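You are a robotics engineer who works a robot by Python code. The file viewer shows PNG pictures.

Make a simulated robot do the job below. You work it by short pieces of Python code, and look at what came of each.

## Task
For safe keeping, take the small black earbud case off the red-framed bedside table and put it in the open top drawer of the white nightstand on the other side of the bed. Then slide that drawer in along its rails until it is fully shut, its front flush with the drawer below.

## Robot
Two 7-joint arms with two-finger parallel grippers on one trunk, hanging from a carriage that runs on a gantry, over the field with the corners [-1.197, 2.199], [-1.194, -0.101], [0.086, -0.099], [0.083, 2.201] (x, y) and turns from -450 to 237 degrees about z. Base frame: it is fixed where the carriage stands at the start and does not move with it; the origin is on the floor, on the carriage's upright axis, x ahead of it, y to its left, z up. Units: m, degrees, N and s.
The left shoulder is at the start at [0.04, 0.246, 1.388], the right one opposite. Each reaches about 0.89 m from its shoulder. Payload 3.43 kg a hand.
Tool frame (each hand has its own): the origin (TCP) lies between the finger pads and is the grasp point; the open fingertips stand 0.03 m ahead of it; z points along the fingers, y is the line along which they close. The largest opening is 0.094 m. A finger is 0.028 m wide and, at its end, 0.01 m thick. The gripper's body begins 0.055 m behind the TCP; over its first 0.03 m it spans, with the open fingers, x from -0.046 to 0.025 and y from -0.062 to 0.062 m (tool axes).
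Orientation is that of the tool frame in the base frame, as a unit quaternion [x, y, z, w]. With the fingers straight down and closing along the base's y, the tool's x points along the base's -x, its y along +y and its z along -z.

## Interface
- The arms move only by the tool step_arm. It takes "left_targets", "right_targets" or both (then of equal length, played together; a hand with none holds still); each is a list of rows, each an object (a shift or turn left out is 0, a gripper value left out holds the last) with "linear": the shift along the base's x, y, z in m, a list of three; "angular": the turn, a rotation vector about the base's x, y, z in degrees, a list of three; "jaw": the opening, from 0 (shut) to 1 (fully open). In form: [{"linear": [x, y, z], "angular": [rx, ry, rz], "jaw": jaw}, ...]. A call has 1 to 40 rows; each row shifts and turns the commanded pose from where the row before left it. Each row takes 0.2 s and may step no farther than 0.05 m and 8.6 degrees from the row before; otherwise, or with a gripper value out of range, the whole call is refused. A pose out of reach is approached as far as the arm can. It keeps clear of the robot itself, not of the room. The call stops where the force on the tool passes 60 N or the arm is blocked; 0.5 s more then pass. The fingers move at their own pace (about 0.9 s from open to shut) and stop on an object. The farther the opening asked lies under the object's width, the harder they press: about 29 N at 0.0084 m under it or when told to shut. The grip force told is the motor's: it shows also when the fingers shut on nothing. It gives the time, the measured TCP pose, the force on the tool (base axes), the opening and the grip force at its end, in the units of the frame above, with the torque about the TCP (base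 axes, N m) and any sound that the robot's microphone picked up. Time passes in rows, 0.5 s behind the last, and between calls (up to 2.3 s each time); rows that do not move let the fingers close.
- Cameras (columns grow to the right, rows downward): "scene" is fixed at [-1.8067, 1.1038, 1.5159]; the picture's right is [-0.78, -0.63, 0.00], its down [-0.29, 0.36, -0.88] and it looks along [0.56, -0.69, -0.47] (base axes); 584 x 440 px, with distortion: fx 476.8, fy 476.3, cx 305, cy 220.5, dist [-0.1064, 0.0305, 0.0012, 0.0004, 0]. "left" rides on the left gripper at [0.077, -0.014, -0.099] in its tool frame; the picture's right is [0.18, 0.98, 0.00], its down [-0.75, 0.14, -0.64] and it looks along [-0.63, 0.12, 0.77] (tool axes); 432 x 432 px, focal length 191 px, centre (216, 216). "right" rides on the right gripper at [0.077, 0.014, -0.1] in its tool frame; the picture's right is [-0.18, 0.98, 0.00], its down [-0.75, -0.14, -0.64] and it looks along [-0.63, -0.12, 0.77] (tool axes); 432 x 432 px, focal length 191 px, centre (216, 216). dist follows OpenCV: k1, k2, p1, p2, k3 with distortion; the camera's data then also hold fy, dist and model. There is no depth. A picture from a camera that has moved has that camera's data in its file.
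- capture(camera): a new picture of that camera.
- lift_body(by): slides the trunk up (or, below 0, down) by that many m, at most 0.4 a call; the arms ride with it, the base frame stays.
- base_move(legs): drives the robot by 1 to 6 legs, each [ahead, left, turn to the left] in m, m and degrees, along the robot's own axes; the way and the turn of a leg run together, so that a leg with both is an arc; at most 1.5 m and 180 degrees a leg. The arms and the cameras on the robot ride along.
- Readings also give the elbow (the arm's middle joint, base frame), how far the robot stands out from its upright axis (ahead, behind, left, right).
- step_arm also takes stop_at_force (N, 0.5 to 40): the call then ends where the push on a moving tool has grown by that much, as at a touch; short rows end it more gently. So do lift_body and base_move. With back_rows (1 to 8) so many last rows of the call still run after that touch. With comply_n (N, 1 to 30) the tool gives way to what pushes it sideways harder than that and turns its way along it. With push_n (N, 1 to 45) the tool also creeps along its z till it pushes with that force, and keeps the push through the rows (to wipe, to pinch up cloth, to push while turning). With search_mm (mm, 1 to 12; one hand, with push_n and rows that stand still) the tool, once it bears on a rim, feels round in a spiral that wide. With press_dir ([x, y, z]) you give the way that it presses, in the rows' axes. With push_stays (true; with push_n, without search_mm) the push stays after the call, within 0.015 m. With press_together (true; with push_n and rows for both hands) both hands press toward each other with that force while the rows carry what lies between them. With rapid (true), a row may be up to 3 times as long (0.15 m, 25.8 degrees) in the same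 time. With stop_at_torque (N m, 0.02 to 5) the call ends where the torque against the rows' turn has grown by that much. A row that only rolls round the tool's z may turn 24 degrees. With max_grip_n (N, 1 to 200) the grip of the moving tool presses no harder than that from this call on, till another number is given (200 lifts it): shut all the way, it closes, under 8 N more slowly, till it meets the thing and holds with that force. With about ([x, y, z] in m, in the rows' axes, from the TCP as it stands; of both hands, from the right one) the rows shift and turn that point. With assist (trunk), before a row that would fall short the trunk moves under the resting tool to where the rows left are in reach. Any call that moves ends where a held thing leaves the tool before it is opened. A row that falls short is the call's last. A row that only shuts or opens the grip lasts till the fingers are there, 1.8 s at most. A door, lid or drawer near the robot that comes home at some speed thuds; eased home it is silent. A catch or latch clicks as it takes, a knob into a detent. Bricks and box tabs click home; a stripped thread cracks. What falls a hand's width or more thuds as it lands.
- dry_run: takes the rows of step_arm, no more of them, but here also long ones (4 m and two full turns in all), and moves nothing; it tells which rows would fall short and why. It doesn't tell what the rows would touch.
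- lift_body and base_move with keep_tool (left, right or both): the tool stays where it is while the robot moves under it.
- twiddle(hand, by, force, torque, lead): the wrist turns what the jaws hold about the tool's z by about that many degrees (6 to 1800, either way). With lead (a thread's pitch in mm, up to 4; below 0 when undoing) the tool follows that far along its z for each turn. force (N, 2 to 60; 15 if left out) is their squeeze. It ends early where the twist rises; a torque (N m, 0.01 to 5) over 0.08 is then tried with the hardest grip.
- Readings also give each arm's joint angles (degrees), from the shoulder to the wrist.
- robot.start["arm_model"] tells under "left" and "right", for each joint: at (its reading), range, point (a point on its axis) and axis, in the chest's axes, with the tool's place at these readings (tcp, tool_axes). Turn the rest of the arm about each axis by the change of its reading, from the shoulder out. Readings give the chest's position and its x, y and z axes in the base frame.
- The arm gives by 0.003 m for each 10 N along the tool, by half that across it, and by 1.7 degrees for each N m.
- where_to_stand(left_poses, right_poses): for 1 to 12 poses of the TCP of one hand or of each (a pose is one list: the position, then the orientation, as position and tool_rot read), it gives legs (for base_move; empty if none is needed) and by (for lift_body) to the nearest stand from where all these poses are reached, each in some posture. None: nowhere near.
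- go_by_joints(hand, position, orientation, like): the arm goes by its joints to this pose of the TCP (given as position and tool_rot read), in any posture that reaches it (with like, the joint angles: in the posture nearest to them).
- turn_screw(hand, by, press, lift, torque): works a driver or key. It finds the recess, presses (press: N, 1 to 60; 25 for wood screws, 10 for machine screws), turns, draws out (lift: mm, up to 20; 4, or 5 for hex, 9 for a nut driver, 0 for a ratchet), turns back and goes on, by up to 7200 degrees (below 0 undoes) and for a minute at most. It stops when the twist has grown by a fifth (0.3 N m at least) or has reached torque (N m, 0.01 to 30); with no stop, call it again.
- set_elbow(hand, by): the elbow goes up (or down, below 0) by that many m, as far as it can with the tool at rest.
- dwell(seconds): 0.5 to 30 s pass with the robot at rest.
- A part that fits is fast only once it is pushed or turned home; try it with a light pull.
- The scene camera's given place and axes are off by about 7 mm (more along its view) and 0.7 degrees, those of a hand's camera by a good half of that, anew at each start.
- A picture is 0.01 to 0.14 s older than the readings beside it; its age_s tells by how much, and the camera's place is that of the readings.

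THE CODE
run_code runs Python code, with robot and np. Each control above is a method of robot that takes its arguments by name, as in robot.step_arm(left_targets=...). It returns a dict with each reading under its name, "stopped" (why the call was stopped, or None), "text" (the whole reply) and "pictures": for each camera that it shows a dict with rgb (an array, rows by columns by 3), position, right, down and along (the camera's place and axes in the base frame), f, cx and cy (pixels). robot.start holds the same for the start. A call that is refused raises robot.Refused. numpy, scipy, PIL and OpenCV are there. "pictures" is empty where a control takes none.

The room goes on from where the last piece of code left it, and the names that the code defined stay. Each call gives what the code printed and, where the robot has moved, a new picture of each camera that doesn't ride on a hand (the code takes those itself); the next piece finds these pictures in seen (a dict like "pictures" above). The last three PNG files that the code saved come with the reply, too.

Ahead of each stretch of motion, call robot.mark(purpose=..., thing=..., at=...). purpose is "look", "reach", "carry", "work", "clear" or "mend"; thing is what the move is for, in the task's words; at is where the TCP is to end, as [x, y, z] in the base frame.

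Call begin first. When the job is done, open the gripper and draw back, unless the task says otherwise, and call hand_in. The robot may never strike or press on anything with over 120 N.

Request:
begin()

```text
The code runs in /workdir/runs/start0.
time: 0.0
left_position: [0.4635, -0.0096, 0.886]
left_tool_rot: [0.0, 1.0, 0.0, 0.0]
left_ft_force: [-0.4, -0.9, -1.1]
left_wrist_torque: [0.01, -0.03, -0.04]
left_width: 0.094
left_grip_force: 0.0
left_joint angles: [15.4, -9.5, -26.1, 77.2, -16.4, -95.4, 44.0]
left_elbow: [0.1546, 0.1797, 1.0722]
right_position: [0.2804, -0.368, 0.8265]
right_tool_rot: [0.0, 1.0, 0.001, 0.0]
right_ft_force: [-0.3, 0.2, -0.1]
right_wrist_torque: [0.04, -0.02, -0.01]
right_width: 0.0939
right_grip_force: 0.1
right_joint angles: [-6.6, 55.2, -24.8, 103.7, -66.6, -41.1, 100.8]
right_elbow: [0.0447, -0.516, 1.1829]
trunk travel left (down, up): [-0.621, 0.16]
robot x, y, heading: [0.0003, 0.0033, 0.1]
stands out: [0.518, 0.094, 0.312, 0.6]
chest position: [-0.0009, 0.0013, 1.3877]
chest axes: [[1.0, 0.0, 0.0], [0.0, 1.0, 0.0], [0.0, 0.0, 1.0]]
at 0 s; pictures: scene
```

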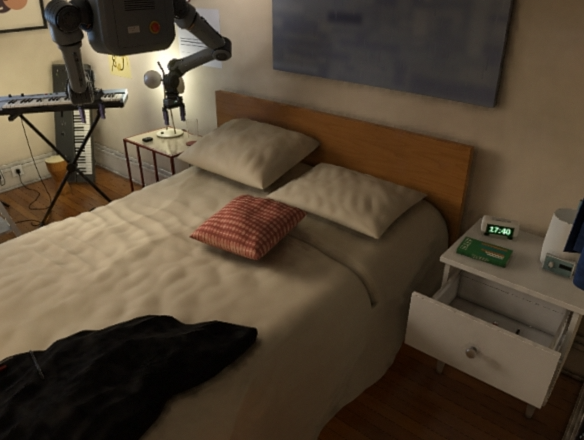

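```python
from PIL import Image
import cv2
print(robot.start.keys())
for k,v in robot.start.items():
    if k not in('pictures','text'): print(k,v)
def save(p,name,s=2):
    im=Image.fromarray(p['rgb']); im=im.resize((im.width*s,im.height*s),Image.LANCZOS); im.save(name)
P={}
for c in ['scene','left','right']:
    r=robot.capture(camera=c)
    P[c]=r['pictures'][c]
    print({k:v for k,v in P[c].items() if k!='rgb'})
    save(P[c],c+'0.png')
```

```text
dict_keys(['stopped', 'text', 'time', 'left_position', 'left_tool_rot', 'left_ft_force', 'left_wrist_torque', 'left_width', 'left_grip_force', 'left_joint angles', 'left_elbow', 'right_position', 'right_tool_rot', 'right_ft_force', 'right_wrist_torque', 'right_width', 'right_grip_force', 'right_joint angles', 'right_elbow', 'trunk travel left (down, up)', 'robot x, y, heading', 'stands out', 'chest position', 'chest axes', 'pictures', 'arm_model'])
stopped None
time 0.0
left_position [0.4635, -0.0096, 0.886]
left_tool_rot [0.0, 1.0, 0.0, 0.0]
left_ft_force [-0.4, -0.9, -1.1]
left_wrist_torque [0.01, -0.03, -0.04]
left_width 0.094
left_grip_force 0.0
left_joint angles [15.4, -9.5, -26.1, 77.2, -16.4, -95.4, 44.0]
left_elbow [0.1546, 0.1797, 1.0722]
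right_position [0.2804, -0.368, 0.8265]
right_tool_rot [0.0, 1.0, 0.001, 0.0]
right_ft_force [-0.3, 0.2, -0.1]
right_wrist_torque [0.04, -0.02, -0.01]
right_width 0.0939
right_grip_force 0.1
right_joint angles [-6.6, 55.2, -24.8, 103.7, -66.6, -41.1, 100.8]
right_elbow [0.0447, -0.516, 1.1829]
trunk travel left (down, up) [-0.621, 0.16]
robot x, y, heading [0.0003, 0.0033, 0.1]
stands out [0.518, 0.094, 0.312, 0.6]
chest position [-0.0009, 0.0013, 1.3877]
chest axes [[1.0, 0.0, 0.0], [0.0, 1.0, 0.0], [0.0, 0.0, 1.0]]
arm_model {'left': {'at': [15.35, -9.5, -26.1, 77.25, -16.42, -95.39, 43.98], 'range': [[-66.0, 170.0], [-23.0, 147.0], [-147.0, 147.0], [2.0, 144.0], [-84.0, 84.0], [-115.0, 115.0], [-172.0, 172.0]], 'point': [[0.04, 0.1732, 0.0], [0.04, 0.2462, 0.0], [0.0665, 0.2294, -0.0967], [0.1549, 0.1767, -0.3126], [0.4071, 0.0446, -0.3182], [0.4631, -0.0094, -0.3109], [0.4631, -0.0094, -0.3659]], 'axis': [[0.0, -1.0, 0.0], [0.9643, 0.0, 0.2647], [-0.2611, 0.165, 0.9511], [-0.4635, -0.8857, 0.0264], [-0.0677, 0.0651, 0.9956], [-0.6943, -0.7197, -0.0001], [-0.0001, -0.0001, 1.0]], 'slides': [False, False, False, False, False, False, False], 'tcp': [0.4632, -0.0094, -0.5009], 'tool_axes': [[-1.0, -0.0002, -0.0001], [-0.0002, 1.0, 0.0001], [0.0001, 0.0001, -1.0]]}, 'right': {'at': [-6.59, 55.2, -24.84, 103.73, -66.65, -41.06, 100.82], 'range': [[-66.0, 170.0], [-23.0, 147.0], [-147.0, 147.0], [2.0, 144.0], [-84.0, 84.0], [-115.0, 115.0], [-172.0, 172.0]], 'point': [[0.04, -0.1732, 0.0], [0.04, -0.2462, 0.0], [0.0333, -0.3296, -0.0576], [0.0448, -0.5169, -0.206], [0.2906, -0.419, -0.3113], [0.2809, -0.3685, -0.3703], [0.2809, -0.3686, -0.4253]], 'axis': [[0.0, -1.0, 0.0], [-0.9934, 0.0, 0.1147], [-0.0655, -0.8211, -0.567], [0.5027, -0.518, 0.6921], [0.141, -0.7408, -0.6568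], [0.9823, 0.1874, -0.0005], [-0.0005, -0.0002, -1.0]], 'slides': [False, False, False, False, False, False, False], 'tcp': [0.2808, -0.3686, -0.5603], 'tool_axes': [[-1.0, 0.0004, 0.0005], [0.0004, 1.0, -0.0002], [-0.0005, -0.0002, -1.0]]}}
{'position': array([-1.8067,  1.1038,  1.5159]), 'right': array([-0.775 , -0.6319,  0.    ]), 'down': array([-0.2948,  0.3615, -0.8845]), 'along': array([ 0.559 , -0.6855, -0.4665]), 'f': 476.8, 'cx': 305.0, 'cy': 220.5, 'fy': 476.3, 'dist': array([-0.1064,  0.0305,  0.0012,  0.0004,  0.    ]), 'model': 'radial', 'age_s': 0.12}
{'position': array([ 0.3865, -0.0243,  0.9873]), 'right': array([-1.831e-01,  9.831e-01,  5.000e-04]), 'down': array([0.7545, 0.1403, 0.6411]), 'along': array([ 0.6302,  0.1177, -0.7674]), 'f': 190.7, 'cx': 216.0, 'cy': 216.0, 'age_s': 0.129}
{'position': array([ 0.2037, -0.3542,  0.9262]), 'right': array([ 1.833e-01,  9.830e-01, -7.000e-04]), 'down': array([ 0.7545, -0.1402,  0.6411]), 'along': array([ 0.6302, -0.1181, -0.7674]), 'f': 190.7, 'cx': 216.0, 'cy': 216.0, 'age_s': 0.131}
at 0 s; pictures: scene0.png, left0.png, right0.png
```

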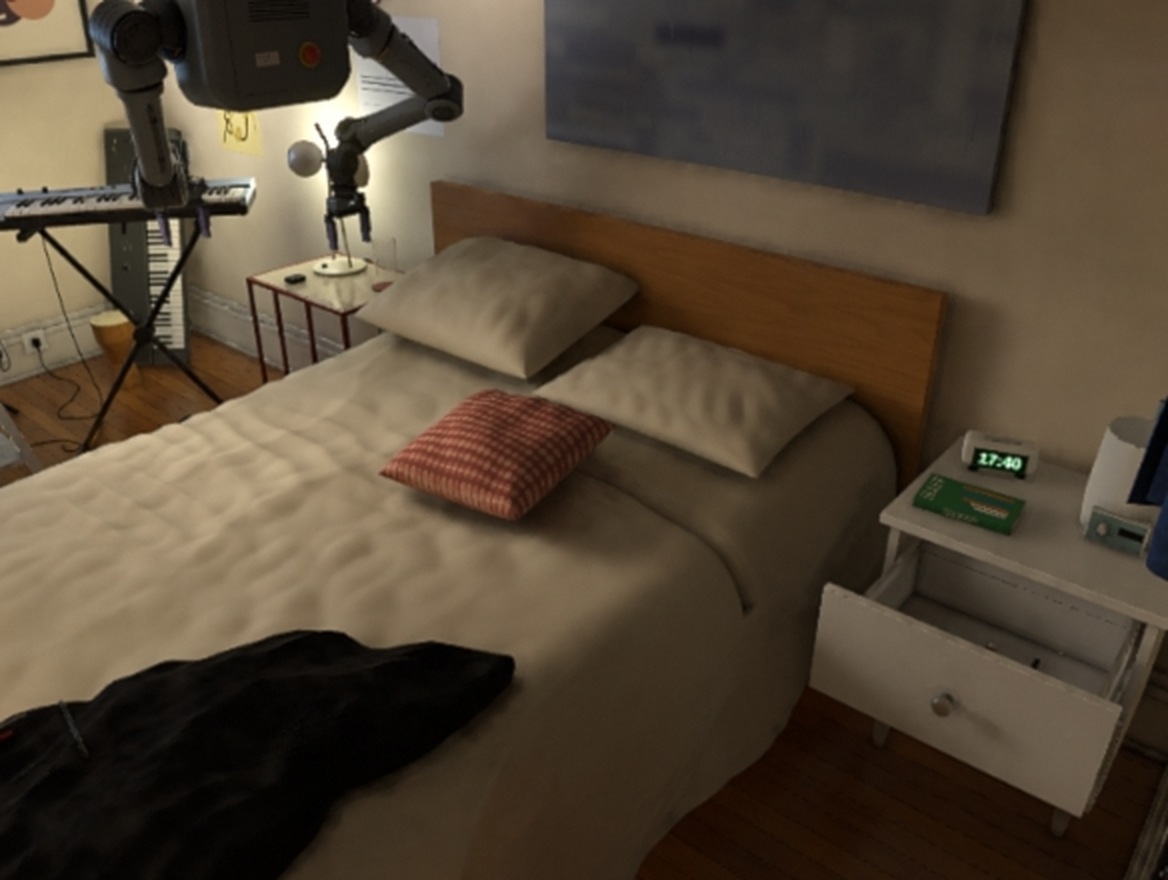

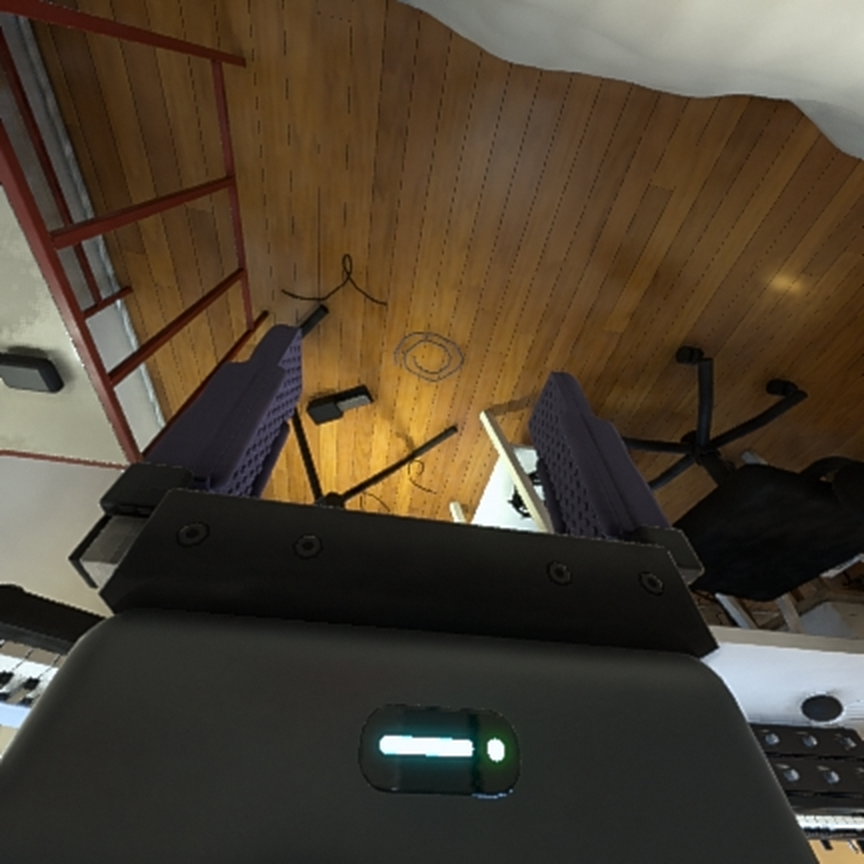

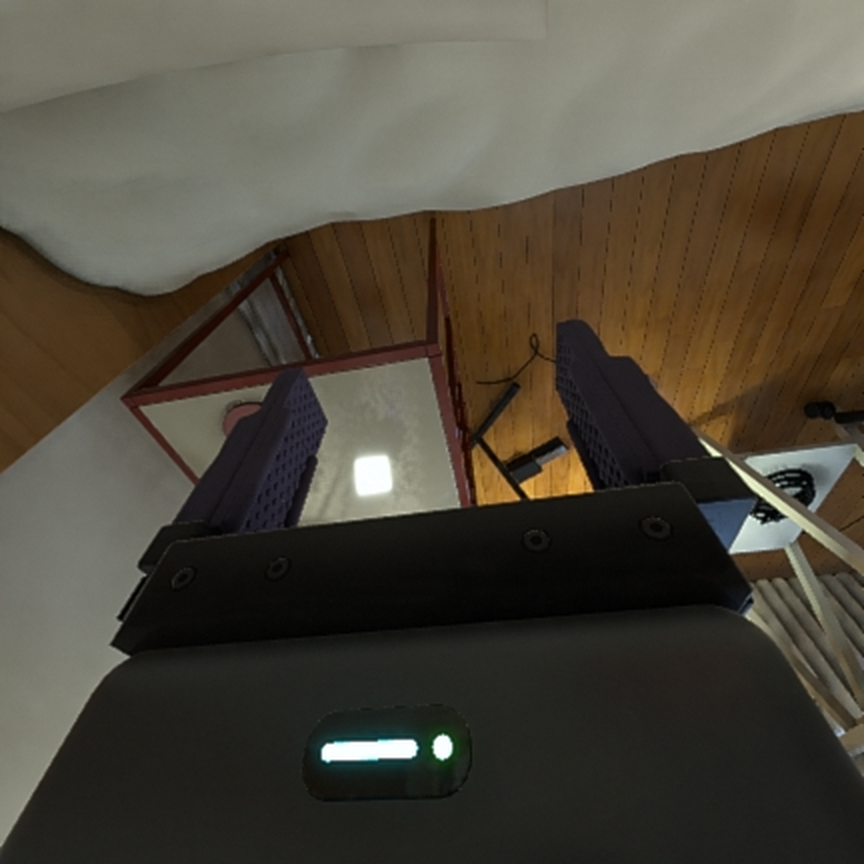

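```python
from scipy.spatial.transform import Rotation as R
def ray(p,u,v):
    if 'dist' in p:
        K=np.array([[p['f'],0,p['cx']],[0,p['fy'],p['cy']],[0,0,1]])
        x,y=cv2.undistortPoints(np.array([[[u,v]]],float),K,np.array(p['dist']))[0,0]
    else:
        x,y=(u-p['cx'])/p['f'],(v-p['cy'])/p['f']
    d=np.array(p['right'])*x+np.array(p['down'])*y+np.array(p['along'])
    return np.array(p['position']),d/np.linalg.norm(d)
def onz(p,u,v,z):
    o,d=ray(p,u,v); return o+d*(z-o[2])/d[2]
def proj(p,X):
    q=np.array(X)-p['position']; c=np.array([q@p['right'],q@p['down'],q@p['along']])
    if 'dist' in p:
        K=np.array([[p['f'],0,p['cx']],[0,p['fy'],p['cy']],[0,0,1]])
        return cv2.projectPoints(c.reshape(1,3),np.zeros(3),np.zeros(3),K,np.array(p['dist']))[0].ravel()
    return np.array([p['cx']+p['f']*c[0]/c[2],p['cy']+p['f']*c[1]/c[2]])
def tri(*obs):
    A=np.zeros((3,3));b=np.zeros(3);rs=[]
    for p,u,v in obs:
        o,d=ray(p,u,v);M=np.eye(3)-np.outer(d,d);A+=M;b+=M@o;rs.append((o,M))
    X=np.linalg.solve(A,b)
    return X,[round(float(np.linalg.norm(M@(X-o))),4) for o,M in rs]
from PIL import ImageDraw
def crop(p,box,name,s=6,gain=1.0,gamma=1.0,step=10):
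    a=p['rgb'].astype(float)/255
    a=np.clip((a*gain)**gamma,0,1)
    im=Image.fromarray((a*255).astype('uint8')).crop(box); im=im.resize((im.width*s,im.height*s),Image.BICUBIC)
    d=ImageDraw.Draw(im)
    for u in range((box[0]//step+1)*step,box[2],step):
        x=(u-box[0]+.5)*s; d.line([(x,0),(x,6)],fill=(0,255,255)); d.text((x-8,8),str(u),fill=(0,255,255))
    for v in range((box[1]//step+1)*step,box[3],step):
        y=(v-box[1]+.5)*s; d.line([(0,y),(6,y)],fill=(0,255,255)); d.text((8,y-5),str(v),fill=(0,255,255))
    im.save(name)
np.set_printoptions(precision=4,suppress=True)
crop(P['scene'],(110,50,230,190),'a.png',7)
crop(P['left'],(0,130,100,260),'b.png',7)
crop(P['scene'],(390,190,584,440),'c.png',4,gamma=.7)
```

```text
at 0 s; pictures: a.png, b.png, c.png
```

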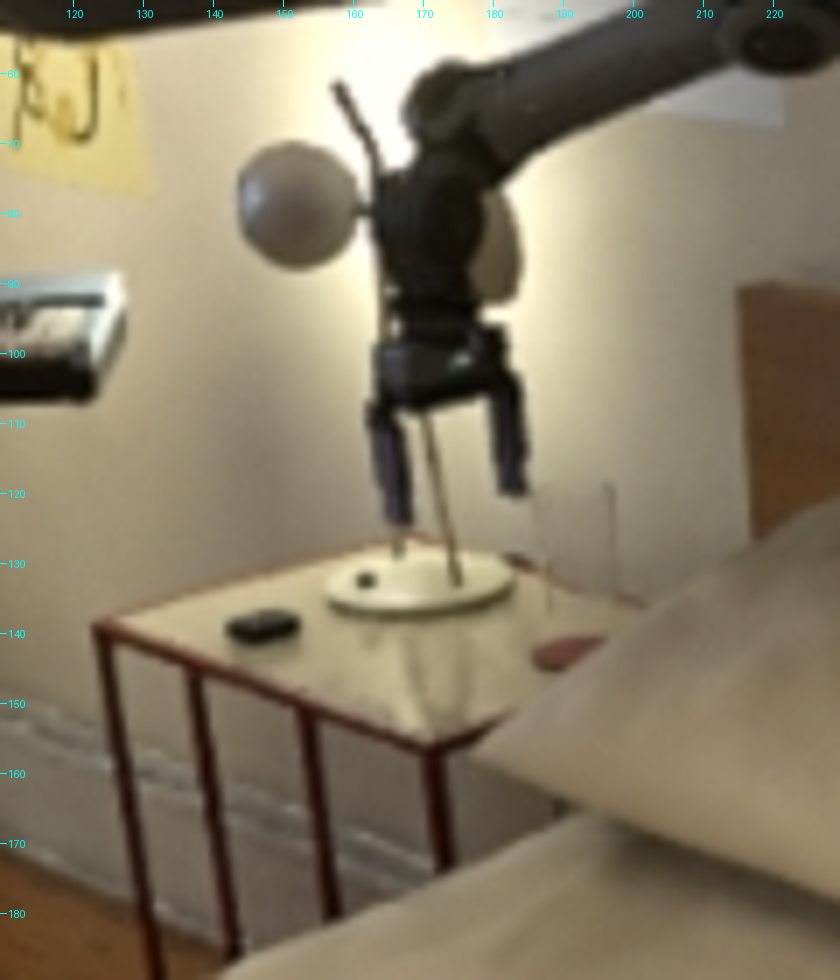

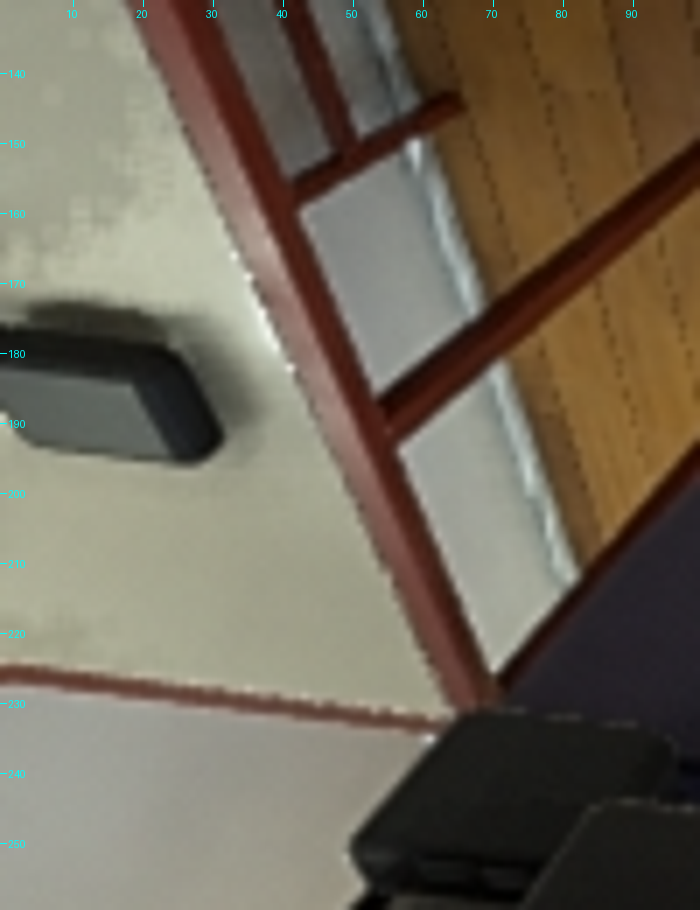

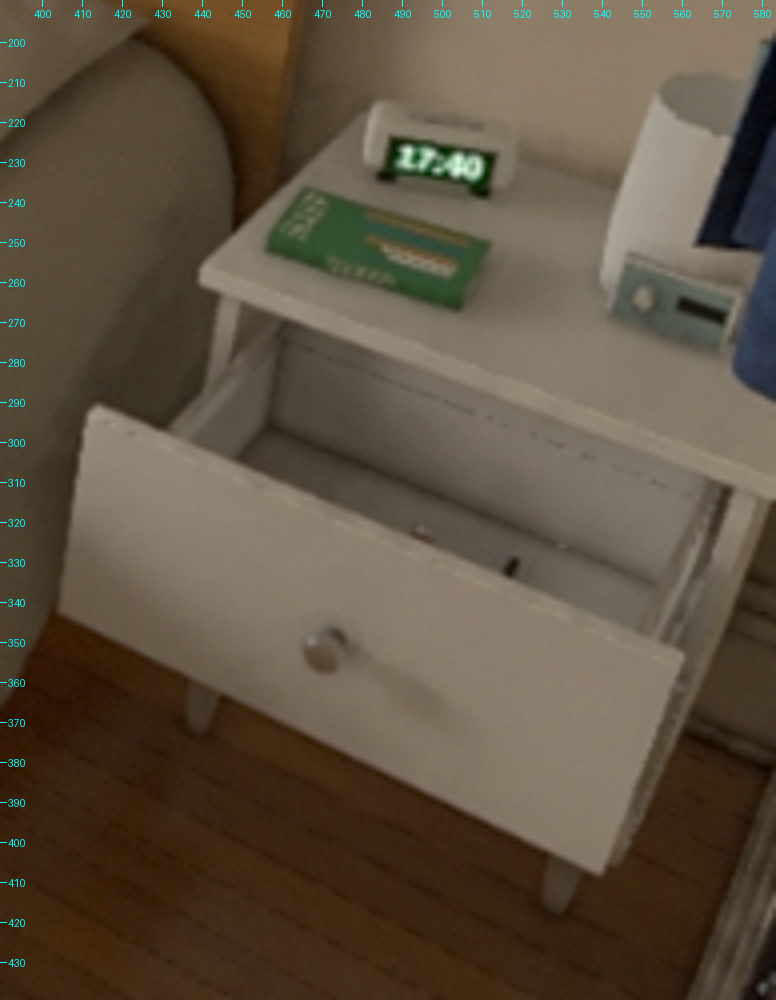

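```python
S,L,Rr=P['scene'],P['left'],P['right']
print('case',tri((S,147,139),(L,13,186)))
print('corner far',tri((S,124,139),(L,67,232)))
print('corner near',tri((S,171.5,156.5),(Rr,216.5,174)))
print('tcp proj',proj(S,robot.start['left_position']),proj(S,robot.start['right_position']))
for z in [.58,.6,.62,.64,.66]:
    print(z,'case',onz(S,147,139,z),onz(L,13,186,z),'c',onz(L,67,232,z),onz(Rr,216.5,174,z),onz(Rr,62,200,z), 'lamp',onz(S,169.5,133,z))
print('legs',onz(S,439,373,0),onz(S,529,417,0))
for z in [.45,.5,.55,.6,.65]:
    print(z,'front top',onz(S,412,291.5,z),onz(S,560,353.5,z),'top',onz(S,439.5,256,z),onz(S,583,307,z),onz(S,480,217,z))
```

```text
case (array([ 0.6846, -0.427 ,  0.6211]), [0.0013, 0.0013])
corner far (array([ 0.822 , -0.3542,  0.6155]), [0.0023, 0.0023])
corner near (array([ 0.3778, -0.3832,  0.5902]), [0.0031, 0.0031])
tcp proj [ 94.261  118.0191] [175.5049 119.4011]
0.58 case [ 0.8011 -0.4998  0.58  ] [ 0.7177 -0.4701  0.58  ] c [ 0.8637 -0.3886  0.58  ] [ 0.3807 -0.3865  0.58  ] [ 0.3804 -0.734   0.58  ] lamp [ 0.7891 -0.6667  0.58  ]
0.6 case [ 0.7454 -0.4655  0.6   ] [ 0.7014 -0.4482  0.6   ] c [ 0.8403 -0.3707  0.6   ] [ 0.3705 -0.3846  0.6   ] [ 0.3702 -0.712   0.6   ] lamp [ 0.7336 -0.6288  0.6   ]
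0.62 case [ 0.6896 -0.4313  0.62  ] [ 0.6852 -0.4263  0.62  ] c [ 0.8168 -0.3528  0.62  ] [ 0.3602 -0.3827  0.62  ] [ 0.36   -0.6901  0.62  ] lamp [ 0.6782 -0.591   0.62  ]
0.64 case [ 0.6339 -0.397   0.64  ] [ 0.6689 -0.4044  0.64  ] c [ 0.7934 -0.335   0.64  ] [ 0.35   -0.3809  0.64  ] [ 0.3498 -0.6681  0.64  ] lamp [ 0.6227 -0.5532  0.64  ]
0.66 case [ 0.5782 -0.3627  0.66  ] [ 0.6526 -0.3825  0.66  ] c [ 0.77   -0.3171  0.66  ] [ 0.3398 -0.379   0.66  ] [ 0.3396 -0.6462  0.66  ] lamp [ 0.5672 -0.5153  0.66  ]
legs [-1.3221 -0.3997  0.    ] [-1.7092 -0.4009  0.    ]
0.45 front top [-1.2026 -0.2731  0.45  ] [-1.7417 -0.2708  0.45  ] top [-1.1739 -0.5726  0.45  ] [-1.7486 -0.5804  0.45  ] [-1.1742 -1.037   0.45  ]
0.5 front top [-1.2309 -0.2085  0.5   ] [-1.7448 -0.2063  0.5   ] top [-1.2036 -0.494   0.5   ] [-1.7513 -0.5014  0.5   ] [-1.2038 -0.9366  0.5   ]
0.55 front top [-1.2593 -0.1439  0.55  ] [-1.7478 -0.1418  0.55  ] top [-1.2332 -0.4153  0.55  ] [-1.754  -0.4224  0.55  ] [-1.2335 -0.8362  0.55  ]
0.6 front top [-1.2876 -0.0794  0.6   ] [-1.7509 -0.0773  0.6   ] top [-1.2629 -0.3367  0.6   ] [-1.7567 -0.3434  0.6   ] [-1.2632 -0.7357  0.6   ]
0.65 front top [-1.3159 -0.0148  0.65  ] [-1.7539 -0.0129  0.65  ] top [-1.2926 -0.2581  0.65  ] [-1.7595 -0.2644  0.65  ] [-1.2928 -0.6353  0.65  ]
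at 0 s; pictures: none, as the robot has not moved
```

```python
for uv in [(0,181.5),(18.5,184),(25,195),(4,193),(23,179),(31.5,192),(0,176)]:
    print(uv,onz(L,*uv,0.632),onz(L,*uv,0.612))
print('lamp',onz(S,169.5,132.5,.628),'stem',onz(S,175,133,.63))
for nm,uv in [('globe1',(152,79)),('globe2',(176,85)),('tip',(157,61)),('mid',(164,80))]:
    o,d=ray(S,*uv)
    print(nm,[o+d*(x-o[0])/d[0] for x in (.6,.68,.76)])
print('vert',[proj(S,[.685,-.427,z]) for z in (.62,.8,.95)])
o,d=ray(S,130,52);print('trunk bottom',o+d*(-.09-o[0])/d[0])
for nm,uv,y in [('headboard R',(474,146),-.72),('headboard L',(215,91),-.72),('pillow',(240,118),-.6),('red',(245,196),-.15),('pic',(495,106),-.76)]:
    o,d=ray(S,*uv);print(nm,o+d*(y-o[1])/d[1])
for uv in [(574,280),(564,250),(580,200)]:
    o,d=ray(S,*uv);print('clothes',[o+d*(y-o[1])/d[1] for y in (.4,0,-.4)])
def tool(yaw,tilt):
    # yaw about z from neutral, tilt: fingers swing away from the camera side
    return R.from_euler('z',yaw,degrees=True)*R.from_euler('y',-tilt,degrees=True)*R.from_quat([0,1,0,0])
print(tool(-90,15).as_matrix())
for yaw,tilt in [(-90,15),(0,20)]:
    r=robot.where_to_stand(right_poses=[[.685,-.427,.645]+list(tool(yaw,tilt).as_quat()),[.66,-.40,.76]+list(tool(yaw,tilt).as_quat())])
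    print(r['text'])
```

```text
(0, 181.5) [ 0.6683 -0.4348  0.632 ] [ 0.6842 -0.4579  0.612 ]
(18.5, 184) [ 0.6678 -0.3993  0.632 ] [ 0.6837 -0.4204  0.612 ]
(25, 195) [ 0.696  -0.3982  0.632 ] [ 0.7135 -0.4192  0.612 ]
(4, 193) [ 0.6987 -0.4413  0.632 ] [ 0.7163 -0.4648  0.612 ]
(23, 179) [ 0.6529 -0.3845  0.632 ] [ 0.6679 -0.4047  0.612 ]
(31.5, 192) [ 0.6848 -0.3807  0.632 ] [ 0.7016 -0.4007  0.612 ]
(0, 176) [ 0.654 -0.428  0.632] [ 0.669  -0.4507  0.612 ]
lamp [ 0.6647 -0.5823  0.628 ] stem [ 0.6223 -0.5933  0.63  ]
globe1 [array([ 0.6   , -0.4643,  0.9883]), array([ 0.68  , -0.5164,  0.9708]), array([ 0.76  , -0.5686,  0.9532])]
globe2 [array([ 0.6   , -0.6252,  0.9258]), array([ 0.68  , -0.6826,  0.9062]), array([ 0.76  , -0.7401,  0.8866])]
tip [array([ 0.6   , -0.5125,  1.0827]), array([ 0.68  , -0.5662,  1.0683]), array([ 0.76  , -0.6199,  1.0539])]
mid [array([ 0.6   , -0.5445,  0.9691]), array([ 0.68  , -0.5993,  0.9509]), array([ 0.76  , -0.6541,  0.9328])]
vert [array([146.8288, 139.3297]), array([142.5974, 110.3659]), array([138.9954,  85.1025])]
trunk bottom [-0.09    0.0685  1.2578]
headboard R [-1.1925 -0.72    0.9038]
headboard L [ 0.3578 -0.72    0.904 ]
pillow [ 0.0287 -0.6     0.8248]
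red [-0.4575 -0.15    0.6708]
pic [-1.2368 -0.76    1.0669]
clothes [array([-1.7586,  0.4   ,  1.1105]), array([-1.7313,  0.    ,  0.8801]), array([-1.704 , -0.4   ,  0.6497])]
clothes [array([-1.7331,  0.4   ,  1.154 ]), array([-1.6912,  0.    ,  0.9483]), array([-1.6494, -0.4   ,  0.7426])]
clothes [array([-1.7351,  0.4   ,  1.2375]), array([-1.6944,  0.    ,  1.0793]), array([-1.6537, -0.4   ,  0.9211])]
[[-0.      1.      0.    ]
 [ 0.9659  0.     -0.2588]
 [-0.2588  0.     -0.9659]]
legs: [[0.0829, -0.0004, 0.0], [0.0, 0.0, 15.0]]
by: -0.4
legs: [[0.0829, -0.0004, 0.0]]
by: -0.4
at 0 s; pictures: scene
```

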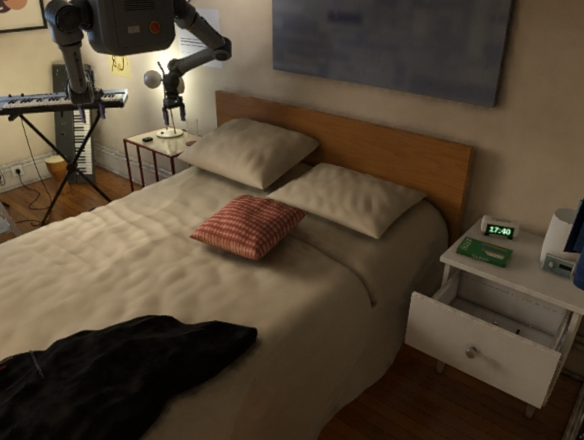

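```python
from scipy.optimize import least_squares
AM=robot.start['arm_model']
def fk(side,q):
    m=AM[side];Rm=np.eye(3);t=np.zeros(3);pts=[]
    for i in range(7):
        p=np.array(m['point'][i]);a=np.array(m['axis'][i]);a=a/np.linalg.norm(a)
        pts.append(Rm@p+t)
        Ri=R.from_rotvec(a*np.radians(q[i]-m['at'][i])).as_matrix()
        t=Rm@(p-Ri@p)+t;Rm=Rm@Ri
    return Rm@np.array(m['tcp'])+t,Rm@np.array(m['tool_axes']).T,np.array(pts)
def ik(side,pos,rot,base,q0=None,n=1):
    # base=(x,y,heading,chest z)
    B=R.from_euler('z',base[2],degrees=True).as_matrix();c=np.array([base[0],base[1],base[3]])
    p=B.T@(np.array(pos)-c);M=B.T@rot.as_matrix();rg=np.array(AM[side]['range'])
    q0=np.array(AM[side]['at'] if q0 is None else q0)
    def f(q):
        a,b,_=fk(side,q);return np.r_[(a-p)*1000,R.from_matrix(b@M.T).as_rotvec()*300,(q-q0)*0.01]
    s=least_squares(f,np.clip(q0,rg[:,0]+3.1,rg[:,1]-3.1),bounds=(rg[:,0]+3,rg[:,1]-3))
    pts=fk(side,s.x)[2]@B.T+c
    return s.x.round(0),round(np.linalg.norm(s.fun[:6]),1),pts
for base in [(0,0,0,1.088),(0,0,0,.988),(.08,0,0,1.138),(.08,0,0,1.088),(.08,-.09,0,1.088),(.08,0,10,1.088),(.08,-.08,10,1.138)]:
    for yaw,tilt in [(-90,20),(0,20)]:
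        q,e,pts=ik('right',[.685,-.427,.645],tool(yaw,tilt),base)
        print(base,yaw,q,e,'elbow',pts[3],'wr',pts[5])
```

```text
(0, 0, 0, 1.088) -90 [ 63.  11. -17.  10.  -0. -71.  88.] 3.4 elbow [ 0.3503 -0.3022  0.9604] wr [ 0.6814 -0.3615  0.8246]
(0, 0, 0, 1.088) 0 [ 54.  29. -30.  32. -54. -39.  53.] 0.0 elbow [ 0.3029 -0.3962  0.9326] wr [ 0.6201 -0.4269  0.8236]
(0, 0, 0, 0.988) -90 [ 58.  18. -11.  37. -28. -92. 110.] 0.0 elbow [ 0.3308 -0.3423  0.8398] wr [ 0.685  -0.362   0.8235]
(0, 0, 0, 0.988) 0 [ 59.  33. -28.  43. -71. -44.  69.] 0.0 elbow [ 0.3035 -0.4204  0.8617] wr [ 0.6201 -0.4269  0.8236]
(0.08, 0, 0, 1.138) -90 [ 39.  21. -14.  47. -33. -81. 121.] 0.0 elbow [ 0.3425 -0.3599  0.9071] wr [ 0.685  -0.362   0.8235]
(0.08, 0, 0, 1.138) 0 [ 37.  39. -32.  58. -55. -36.  68.] 0.0 elbow [ 0.3045 -0.4477  0.9353] wr [ 0.6201 -0.4269  0.8236]
(0.08, 0, 0, 1.088) -90 [ 37.  20.  -6.  56. -37. -91. 120.] 0.0 elbow [ 0.3357 -0.3579  0.8499] wr [ 0.685  -0.362   0.8235]
(0.08, 0, 0, 1.088) 0 [ 38.  41. -28.  64. -64. -39.  75.] 0.0 elbow [ 0.3035 -0.4593  0.8966] wr [ 0.6201 -0.4269  0.8236]
(0.08, -0.09, 0, 1.088) -90 [ 35.  13. -10.  62. -33. -97. 123.] 0.0 elbow [ 0.3353 -0.4079  0.8345] wr [ 0.685  -0.362   0.8235]
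(0.08, -0.09, 0, 1.088) 0 [ 37.  35. -30.  71. -66. -47.  84.] 0.0 elbow [ 0.3137 -0.5189  0.8762] wr [ 0.62   -0.4269  0.8236]
(0.08, 0, 10, 1.088) -90 [ 24.  23.  12.  69. -39. -96. 118.] 0.0 elbow [ 0.3363 -0.3478  0.8182] wr [ 0.685  -0.362   0.8235]
(0.08, 0, 10, 1.088) 0 [ 22.  55. -20.  75. -64. -33.  84.] 0.0 elbow [ 0.3107 -0.4857  0.9118] wr [ 0.62   -0.4269  0.8236]
(0.08, -0.08, 10, 1.138) -90 [ 24.  21.  -0.  66. -35. -92. 127.] 0.0 elbow [ 0.3385 -0.4056  0.8614] wr [ 0.685  -0.362   0.8235]
(0.08, -0.08, 10, 1.138) 0 [ 22.  47. -25.  76. -57. -40.  85.] 0.0 elbow [ 0.3196 -0.5301  0.9261] wr [ 0.62   -0.4269  0.8236]
at 0 s; pictures: none, as the robot has not moved
```

```python
from scipy.interpolate import CubicSpline, PchipInterpolator
from scipy.spatial.transform import Slerp
ST=dict(robot.start)
def upd(r,show=True):
    global ST
    ST.update({k:v for k,v in r.items() if k!='pictures'})
    if show: print(r['text'])
    return r
def pose(side='right'):
    return np.array(ST[side+'_position']),R.from_quat(ST[side+'_tool_rot'])
def path(way,rot=None,jaw=None,side='right',vmax=.04,wmax=7.5,n=None,start=None,rspan=(0,1),jspan=(0,1)):
    p0,r0=pose(side) if start is None else start
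    W=np.array([p0]+[np.array(w,float) for w in way])
    s=np.r_[0,np.cumsum(np.linalg.norm(np.diff(W,axis=0),axis=1))+1e-9];s/=s[-1]
    cs=PchipInterpolator(s,W) if len(W)>2 else (lambda t:W[0]+np.outer(t,W[1]-W[0]))
    dv=np.zeros(3) if rot is None else (rot*r0.inv()).as_rotvec(degrees=True)
    j0=ST[side+'_width']/.094
    for N in ([n] if n else range(2,41)):
        t=np.linspace(0,1,N+1);e=.5*t+.5*(.5-.5*np.cos(np.pi*t))
        Pp=cs(e);er=np.clip((e-rspan[0])/(rspan[1]-rspan[0]),0,1)
        dl=np.diff(Pp,axis=0);da=np.outer(np.diff(er),dv)
        if np.linalg.norm(dl,axis=1).max()<=vmax and np.linalg.norm(da,axis=1).max()<=wmax:break
    rows=[]
    for i in range(N):
        row={'linear':dl[i].tolist(),'angular':da[i].tolist()}
        if jaw is not None: row['jaw']=float(np.clip(jaw,0,1))
        rows.append(row)
    return rows
robot.mark(purpose='reach',thing='small black earbud case',at=[.685,-.427,.645])
upd(robot.base_move(legs=[[.08,0,0]]))
rows=path([[.64,-.31,.84]],tool(-90,20),jaw=.8)
print(len(rows));print(robot.dry_run(right_targets=rows)['text'])
```

```text
time: 1.4
left_position: [0.543, -0.0089, 0.8865]
left_tool_rot: [0.0, 1.0, 0.0, 0.0]
left_ft_force: [-0.2, 0.4, 0.0]
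left_wrist_torque: [0.01, 0.02, 0.01]
left_width: 0.094
left_grip_force: 0.0
left_joint angles: [15.3, -9.5, -26.1, 77.3, -16.4, -95.4, 44.0]
left_elbow: [0.2341, 0.1793, 1.0753]
right_position: [0.3608, -0.3689, 0.828]
right_tool_rot: [0.0, 1.0, 0.001, 0.0]
right_ft_force: [-0.3, 0.3, -0.1]
right_wrist_torque: [-0.06, 0.02, 0.03]
right_width: 0.0939
right_grip_force: 0.1
right_joint angles: [-6.6, 55.2, -24.8, 103.7, -66.7, -41.1, 100.8]
right_elbow: [0.1228, -0.516, 1.1805]
trunk travel left (down, up): [-0.621, 0.16]
robot x, y, heading: [0.077, 0.0019, 0.2]
stands out: [0.518, 0.094, 0.312, 0.6]
chest position: [0.0805, -0.0, 1.389]
chest axes: [[1.0, 0.0001, 0.0002], [-0.0001, 1.0, 0.0], [-0.0002, 0.0, 1.0]]
16
every row is in reach
at 1 s; pictures: scene
```

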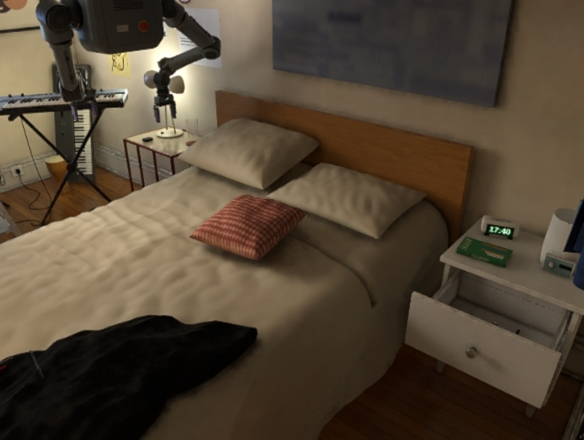

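```python
upd(robot.step_arm(right_targets=rows))
R1=robot.capture(camera='right')['pictures']['right'];save(R1,'r1.png')
```

```text
time: 5.2
left_position: [0.5431, -0.0088, 0.8863]
left_tool_rot: [0.0, 1.0, 0.0, 0.0]
left_ft_force: [-0.3, 0.8, -0.1]
left_wrist_torque: [0.01, -0.03, -0.01]
left_width: 0.094
left_grip_force: 0.1
left_joint angles: [15.4, -9.5, -26.1, 77.2, -16.4, -95.3, 44.0]
left_elbow: [0.2324, 0.1752, 1.0766]
right_position: [0.6407, -0.3086, 0.84]
right_tool_rot: [0.697, 0.695, -0.124, 0.122]
right_ft_force: [-0.3, -0.7, 1.1]
right_wrist_torque: [0.02, 0.03, 0.02]
right_width: 0.0753
right_grip_force: 0.1
right_joint angles: [34.1, 16.1, -25.3, 51.1, -46.1, -80.1, 148.2]
right_elbow: [0.3263, -0.3263, 1.1323]
right joints allow a turn about the tool's z of: [230.0, -360.0]
trunk travel left (down, up): [-0.621, 0.16]
robot x, y, heading: [0.0773, 0.0019, 0.2]
stands out: [0.614, 0.094, 0.312, 0.399]
chest position: [0.0805, -0.0, 1.3884]
chest axes: [[1.0, 0.0001, 0.0], [-0.0001, 1.0, 0.0001], [0.0, -0.0001, 1.0]]
at 5 s; pictures: scene, r1.png
```

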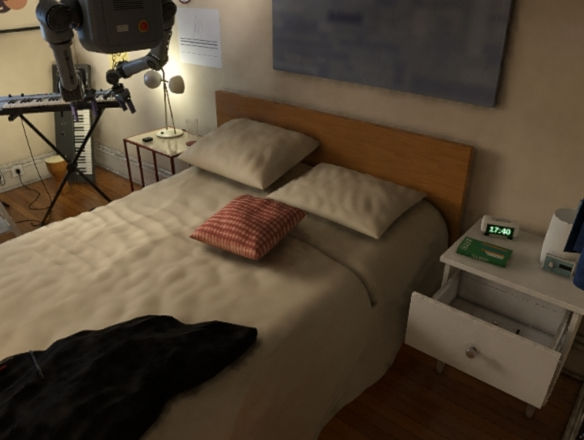

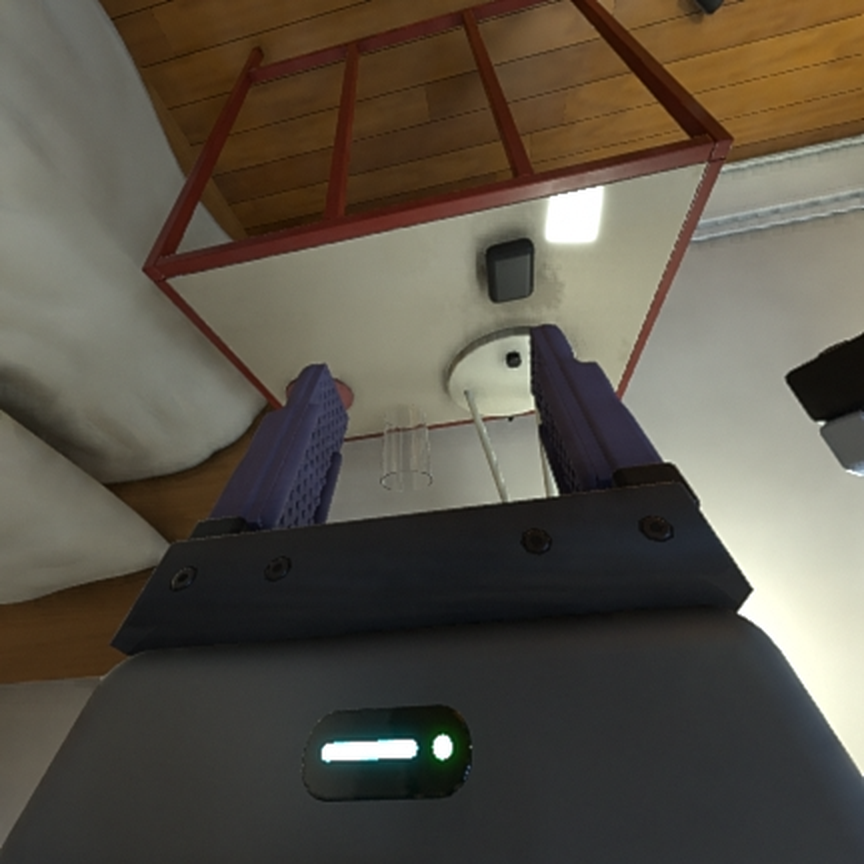

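```python
crop(R1,(225,100,295,190),'a.png',10,gamma=.7)
crop(seen['scene'],(110,50,230,190),'b.png',7)
print({k:v for k,v in R1.items() if k!='rgb'})
print('corner far',tri((R1,362,73),(L,67,232),(S,124,139)))
print('corner near',tri((R1,75,134),(Rr,216.5,174)))
print('case',tri((R1,255.5,137),(L,10,188)))
```

```text
{'position': array([ 0.6556, -0.2034,  0.9054]), 'right': array([ 0.9824, -0.1763,  0.0622]), 'down': array([-0.1421, -0.4874,  0.8616]), 'along': array([-0.1216, -0.8552, -0.5038]), 'f': 190.7, 'cx': 216.0, 'cy': 216.0, 'age_s': 0.114}
corner far (array([ 0.8531, -0.3733,  0.6007]), [0.0053, 0.0092, 0.0048])
corner near (array([ 0.3792, -0.3854,  0.5821]), [0.0009, 0.0009])
case (array([ 0.7052, -0.4508,  0.604 ]), [0.0018, 0.0018])
at 5 s; pictures: a.png, b.png
```

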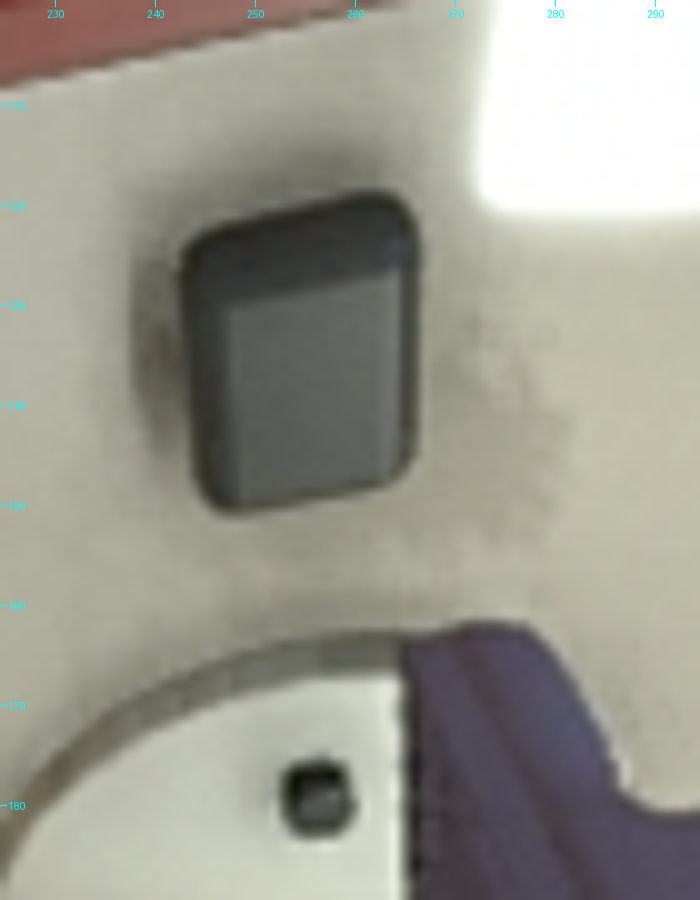

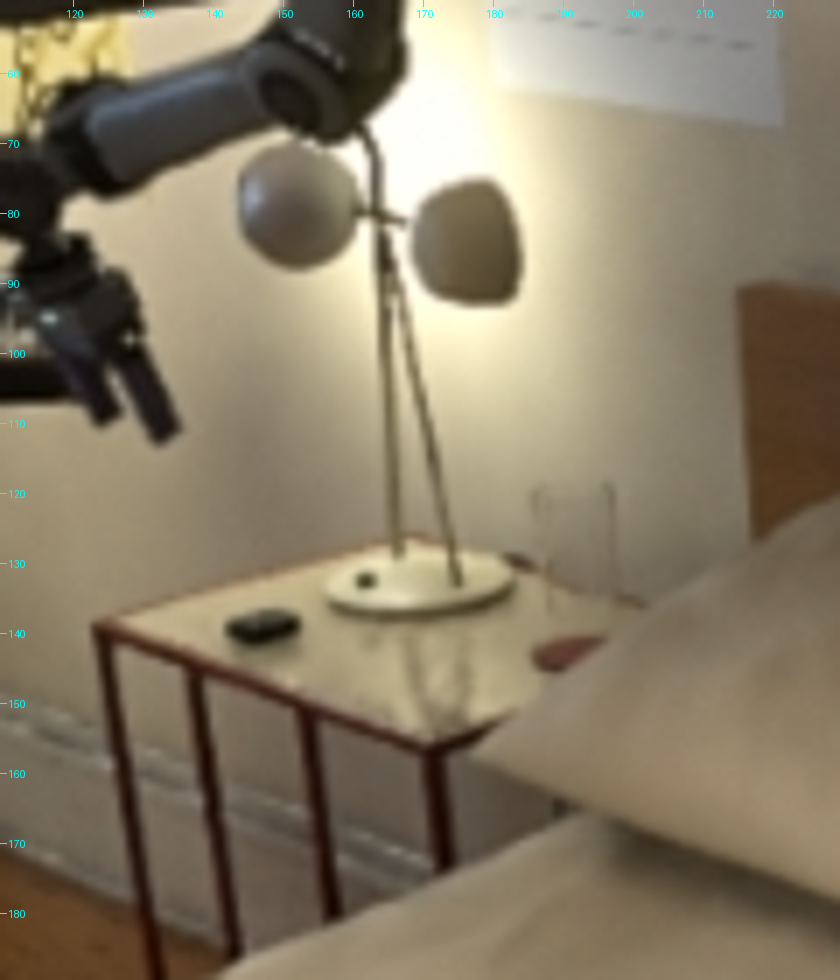

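```python
print('TL',tri((R1,247,130),(L,18.5,184)));print('TR',tri((R1,264,126.5),(L,25,195)))
print('corner far',tri((R1,362,73),(L,67,232)))
for z in (.604,):
    C=np.array([onz(R1,*uv,z) for uv in [(247,130),(264,126.5),(263.5,146.5),(248,149.5)]]);print(C,C.mean(0))
    print('dirs',np.degrees(np.arctan2(*(C[1]-C[0]+C[2]-C[3])[1::-1])),np.degrees(np.arctan2(*(C[0]-C[3]+C[1]-C[2])[1::-1])))
for uv in [(242.5,127),(266.5,123),(244,147),(266,145),(254,120),(256,150)]: print(uv,onz(R1,*uv,.594))
print('lampbase front',onz(R1,258,163,.584),'switch',onz(R1,256,179.5,.6),'stem',onz(R1,234.5,196,.6))
for cz in (1.118,1.088,1.05):
  for t in (20,25):
    q,e,pts=ik('right',[.705,-.45,.615],tool(-90,t),(.08,0,0,cz),q0=ST['right_joint angles']);print(cz,t,q,e,pts[3],pts[5])
  q,e,pts=ik('left',ST['left_position'],tool(0,0),(.08,0,0,cz));print('  left',q,e,pts[3])
  q,e,pts=ik('right',ST['right_position'],tool(-90,20),(.08,0,0,cz),q0=ST['right_joint angles']);print('  right now',q,e,pts[3])
```

```text
TL (array([ 0.6907, -0.4304,  0.6031]), [0.0005, 0.0005])
TR (array([ 0.7209, -0.4292,  0.6036]), [0.0009, 0.0009])
corner far (array([ 0.881 , -0.3982,  0.5663]), [0.0029, 0.0029])
[[ 0.6905 -0.4303  0.604 ]
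 [ 0.7206 -0.4299  0.604 ]
 [ 0.7213 -0.4744  0.604 ]
 [ 0.6908 -0.4748  0.604 ]] [ 0.7058 -0.4524  0.604 ]
dirs 0.658752530191264 90.68503697025294
(242.5, 127) [ 0.6838 -0.4298  0.594 ]
(266.5, 123) [ 0.7269 -0.4313  0.594 ]
(244, 147) [ 0.6842 -0.4755  0.594 ]
(266, 145) [ 0.7284 -0.4808  0.594 ]
(254, 120) [ 0.7046 -0.4205  0.594 ]
(256, 150) [ 0.7083 -0.489   0.594 ]
lampbase front [ 0.7147 -0.5376  0.584 ] switch [ 0.7076 -0.5755  0.6   ] stem [ 0.6497 -0.6298  0.6   ]
1.118 20 [ 50.  21. -25.  26. -35. -68. 124.] 0.0 [ 0.3849 -0.3562  0.935 ] [ 0.705  -0.385   0.7935]
1.118 25 [ 50.  21. -31.  28. -34. -70. 127.] 0.0 [ 0.3846 -0.3527  0.9325] [ 0.705  -0.3697  0.7872]
  left [  22.  -13.  -29.  100.   -0. -112.   31.] 100.4 [0.2681 0.1568 0.825 ]
  right now [  30.   15.  -13.   90.   -0. -112.   94.] 58.7 [ 0.3114 -0.3297  0.8495]
1.088 20 [ 49.  23. -22.  34. -44. -74. 131.] 0.0 [ 0.3784 -0.3686  0.9036] [ 0.705  -0.385   0.7935]
1.088 25 [ 49.  23. -27.  35. -42. -75. 133.] 0.0 [ 0.3776 -0.3666  0.9012] [ 0.705  -0.3697  0.7872]
  left [  24.  -14.  -28.  101.   -0. -112.   31.] 118.2 [0.2755 0.1524 0.8003]
  right now [  32.   16.  -13.   91.   -0. -112.   93.] 76.0 [ 0.3179 -0.3315  0.8247]
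1.05 20 [ 49.  24. -16.  40. -53. -81. 136.] 0.0 [ 0.3752 -0.3752  0.8657] [ 0.705  -0.385   0.7935]
1.05 25 [ 48.  24. -20.  42. -50. -82. 137.] 0.0 [ 0.3735 -0.3743  0.8628] [ 0.705  -0.3697  0.7872]
  left [  26.  -15.  -28.  102.   -0. -112.   31.] 140.2 [0.2869 0.1456 0.7711]
  right now [  34.   16.  -12.   92.   -0. -112.   91.] 97.2 [ 0.3278 -0.3334  0.7951]
at 5 s; pictures: none, as the robot has not moved
```

```python
for d in (.10,.12):
  q,e,pts=ik('left',ST['left_position'],tool(0,0),(.08,0,0,1.388-d));print('  left',q,e,pts[3])
robot.mark(purpose='reach',thing='small black earbud case',at=[.706,-.443,.618])
r=upd(robot.lift_body(by=-.12,keep_tool='both'))
if r['stopped'] is None:
    r=upd(robot.lift_body(by=-.15))
```

```text
left [  16.  -13.  -23.   90.  -16. -111.   41.] 0.0 [0.2367 0.1552 0.9816]
  left [  18.  -10.  -29.   92.   -0. -112.   31.] 5.7 [0.2468 0.1697 0.9617]
time: 5.6
left_position: [0.5431, -0.0088, 0.8863]
left_tool_rot: [0.0, 1.0, 0.0, 0.0]
left_ft_force: [-1.2, -0.2, 0.2]
left_wrist_torque: [0.03, 0.02, -0.03]
left_width: 0.094
left_grip_force: 0.0
left_joint angles: [15.4, -9.5, -26.1, 77.2, -16.4, -95.3, 44.0]
left_elbow: [0.2324, 0.1752, 1.0766]
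left hand out of reach, approached as far as the arm can: row 1
right_position: [0.6407, -0.3083, 0.84]
right_tool_rot: [0.697, 0.696, -0.123, 0.122]
right_ft_force: [0.6, -0.3, -1.3]
right_wrist_torque: [0.05, 0.01, -0.03]
right_width: 0.0753
right_grip_force: 0.1
right_joint angles: [34.0, 16.1, -25.3, 51.2, -46.2, -80.1, 148.2]
right_elbow: [0.3263, -0.3263, 1.1323]
trunk travel left (down, up): [-0.621, 0.16]
robot x, y, heading: [0.0774, 0.0019, 0.2]
stands out: [0.614, 0.094, 0.312, 0.399]
chest position: [0.0805, -0.0, 1.3884]
chest axes: [[1.0, 0.0001, 0.0], [-0.0001, 1.0, 0.0], [0.0, 0.0, 1.0]]
time: 8.0
left_position: [0.5444, -0.0094, 0.7372]
left_tool_rot: [0.0, 1.0, 0.0, 0.0]
left_ft_force: [0.3, -0.1, -0.6]
left_wrist_torque: [0.0, 0.03, -0.03]
left_width: 0.094
left_grip_force: 0.1
left_joint angles: [15.3, -9.4, -26.3, 77.1, -15.7, -95.2, 43.4]
left_elbow: [0.2357, 0.178, 0.9261]
right_position: [0.6419, -0.3091, 0.6914]
right_tool_rot: [0.697, 0.696, -0.123, 0.122]
right_ft_force: [-0.9, -0.4, 0.0]
right_wrist_torque: [0.02, -0.02, -0.03]
right_width: 0.0753
right_grip_force: 0.0
right_joint angles: [33.9, 16.1, -25.1, 51.3, -45.8, -80.2, 147.8]
right_elbow: [0.3289, -0.3257, 0.9832]
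trunk travel left (down, up): [-0.471, 0.31]
robot x, y, heading: [0.0774, 0.0019, 0.2]
stands out: [0.614, 0.094, 0.312, 0.399]
chest position: [0.0802, 0.0007, 1.2409]
chest axes: [[1.0, 0.0001, 0.0002], [-0.0001, 1.0, 0.0], [-0.0002, 0.0, 1.0]]
at 8 s; pictures: scene
```

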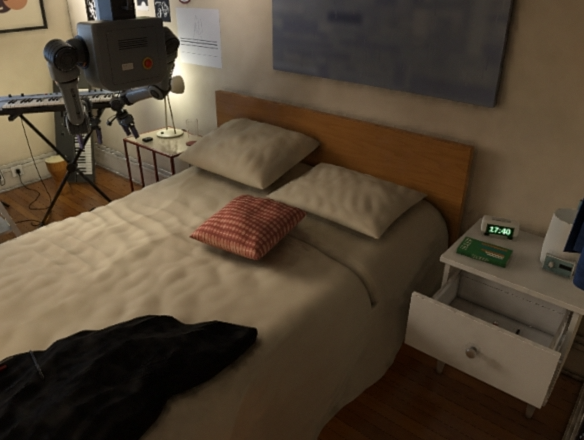

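```python
r=upd(robot.lift_body(by=-.13,keep_tool='right'))
R2=robot.capture(camera='right')['pictures']['right'];save(R2,'r2.png')
```

```text
time: 10.4
left_position: [0.5427, -0.0091, 0.6081]
left_tool_rot: [0.0, 1.0, 0.0, 0.0]
left_ft_force: [-0.1, 0.6, -0.1]
left_wrist_torque: [0.01, 0.01, 0.02]
left_width: 0.094
left_grip_force: 0.0
left_joint angles: [15.4, -9.4, -26.1, 76.9, -16.8, -95.0, 44.3]
left_elbow: [0.2343, 0.1779, 0.8]
right_position: [0.6415, -0.3092, 0.6913]
right_tool_rot: [0.697, 0.696, -0.123, 0.122]
right_ft_force: [0.4, -0.3, 0.2]
right_wrist_torque: [0.01, 0.02, 0.0]
right_width: 0.0753
right_grip_force: 0.1
right_joint angles: [30.0, 4.8, 5.0, 71.9, -62.5, -110.6, 143.9]
right_elbow: [0.317, -0.2769, 0.8329]
trunk travel left (down, up): [-0.341, 0.44]
robot x, y, heading: [0.0774, 0.0019, 0.2]
stands out: [0.614, 0.094, 0.312, 0.364]
chest position: [0.0804, 0.0004, 1.1107]
chest axes: [[1.0, 0.0001, 0.0001], [-0.0001, 1.0, 0.0], [-0.0001, 0.0, 1.0]]
at 10 s; pictures: scene, r2.png
```

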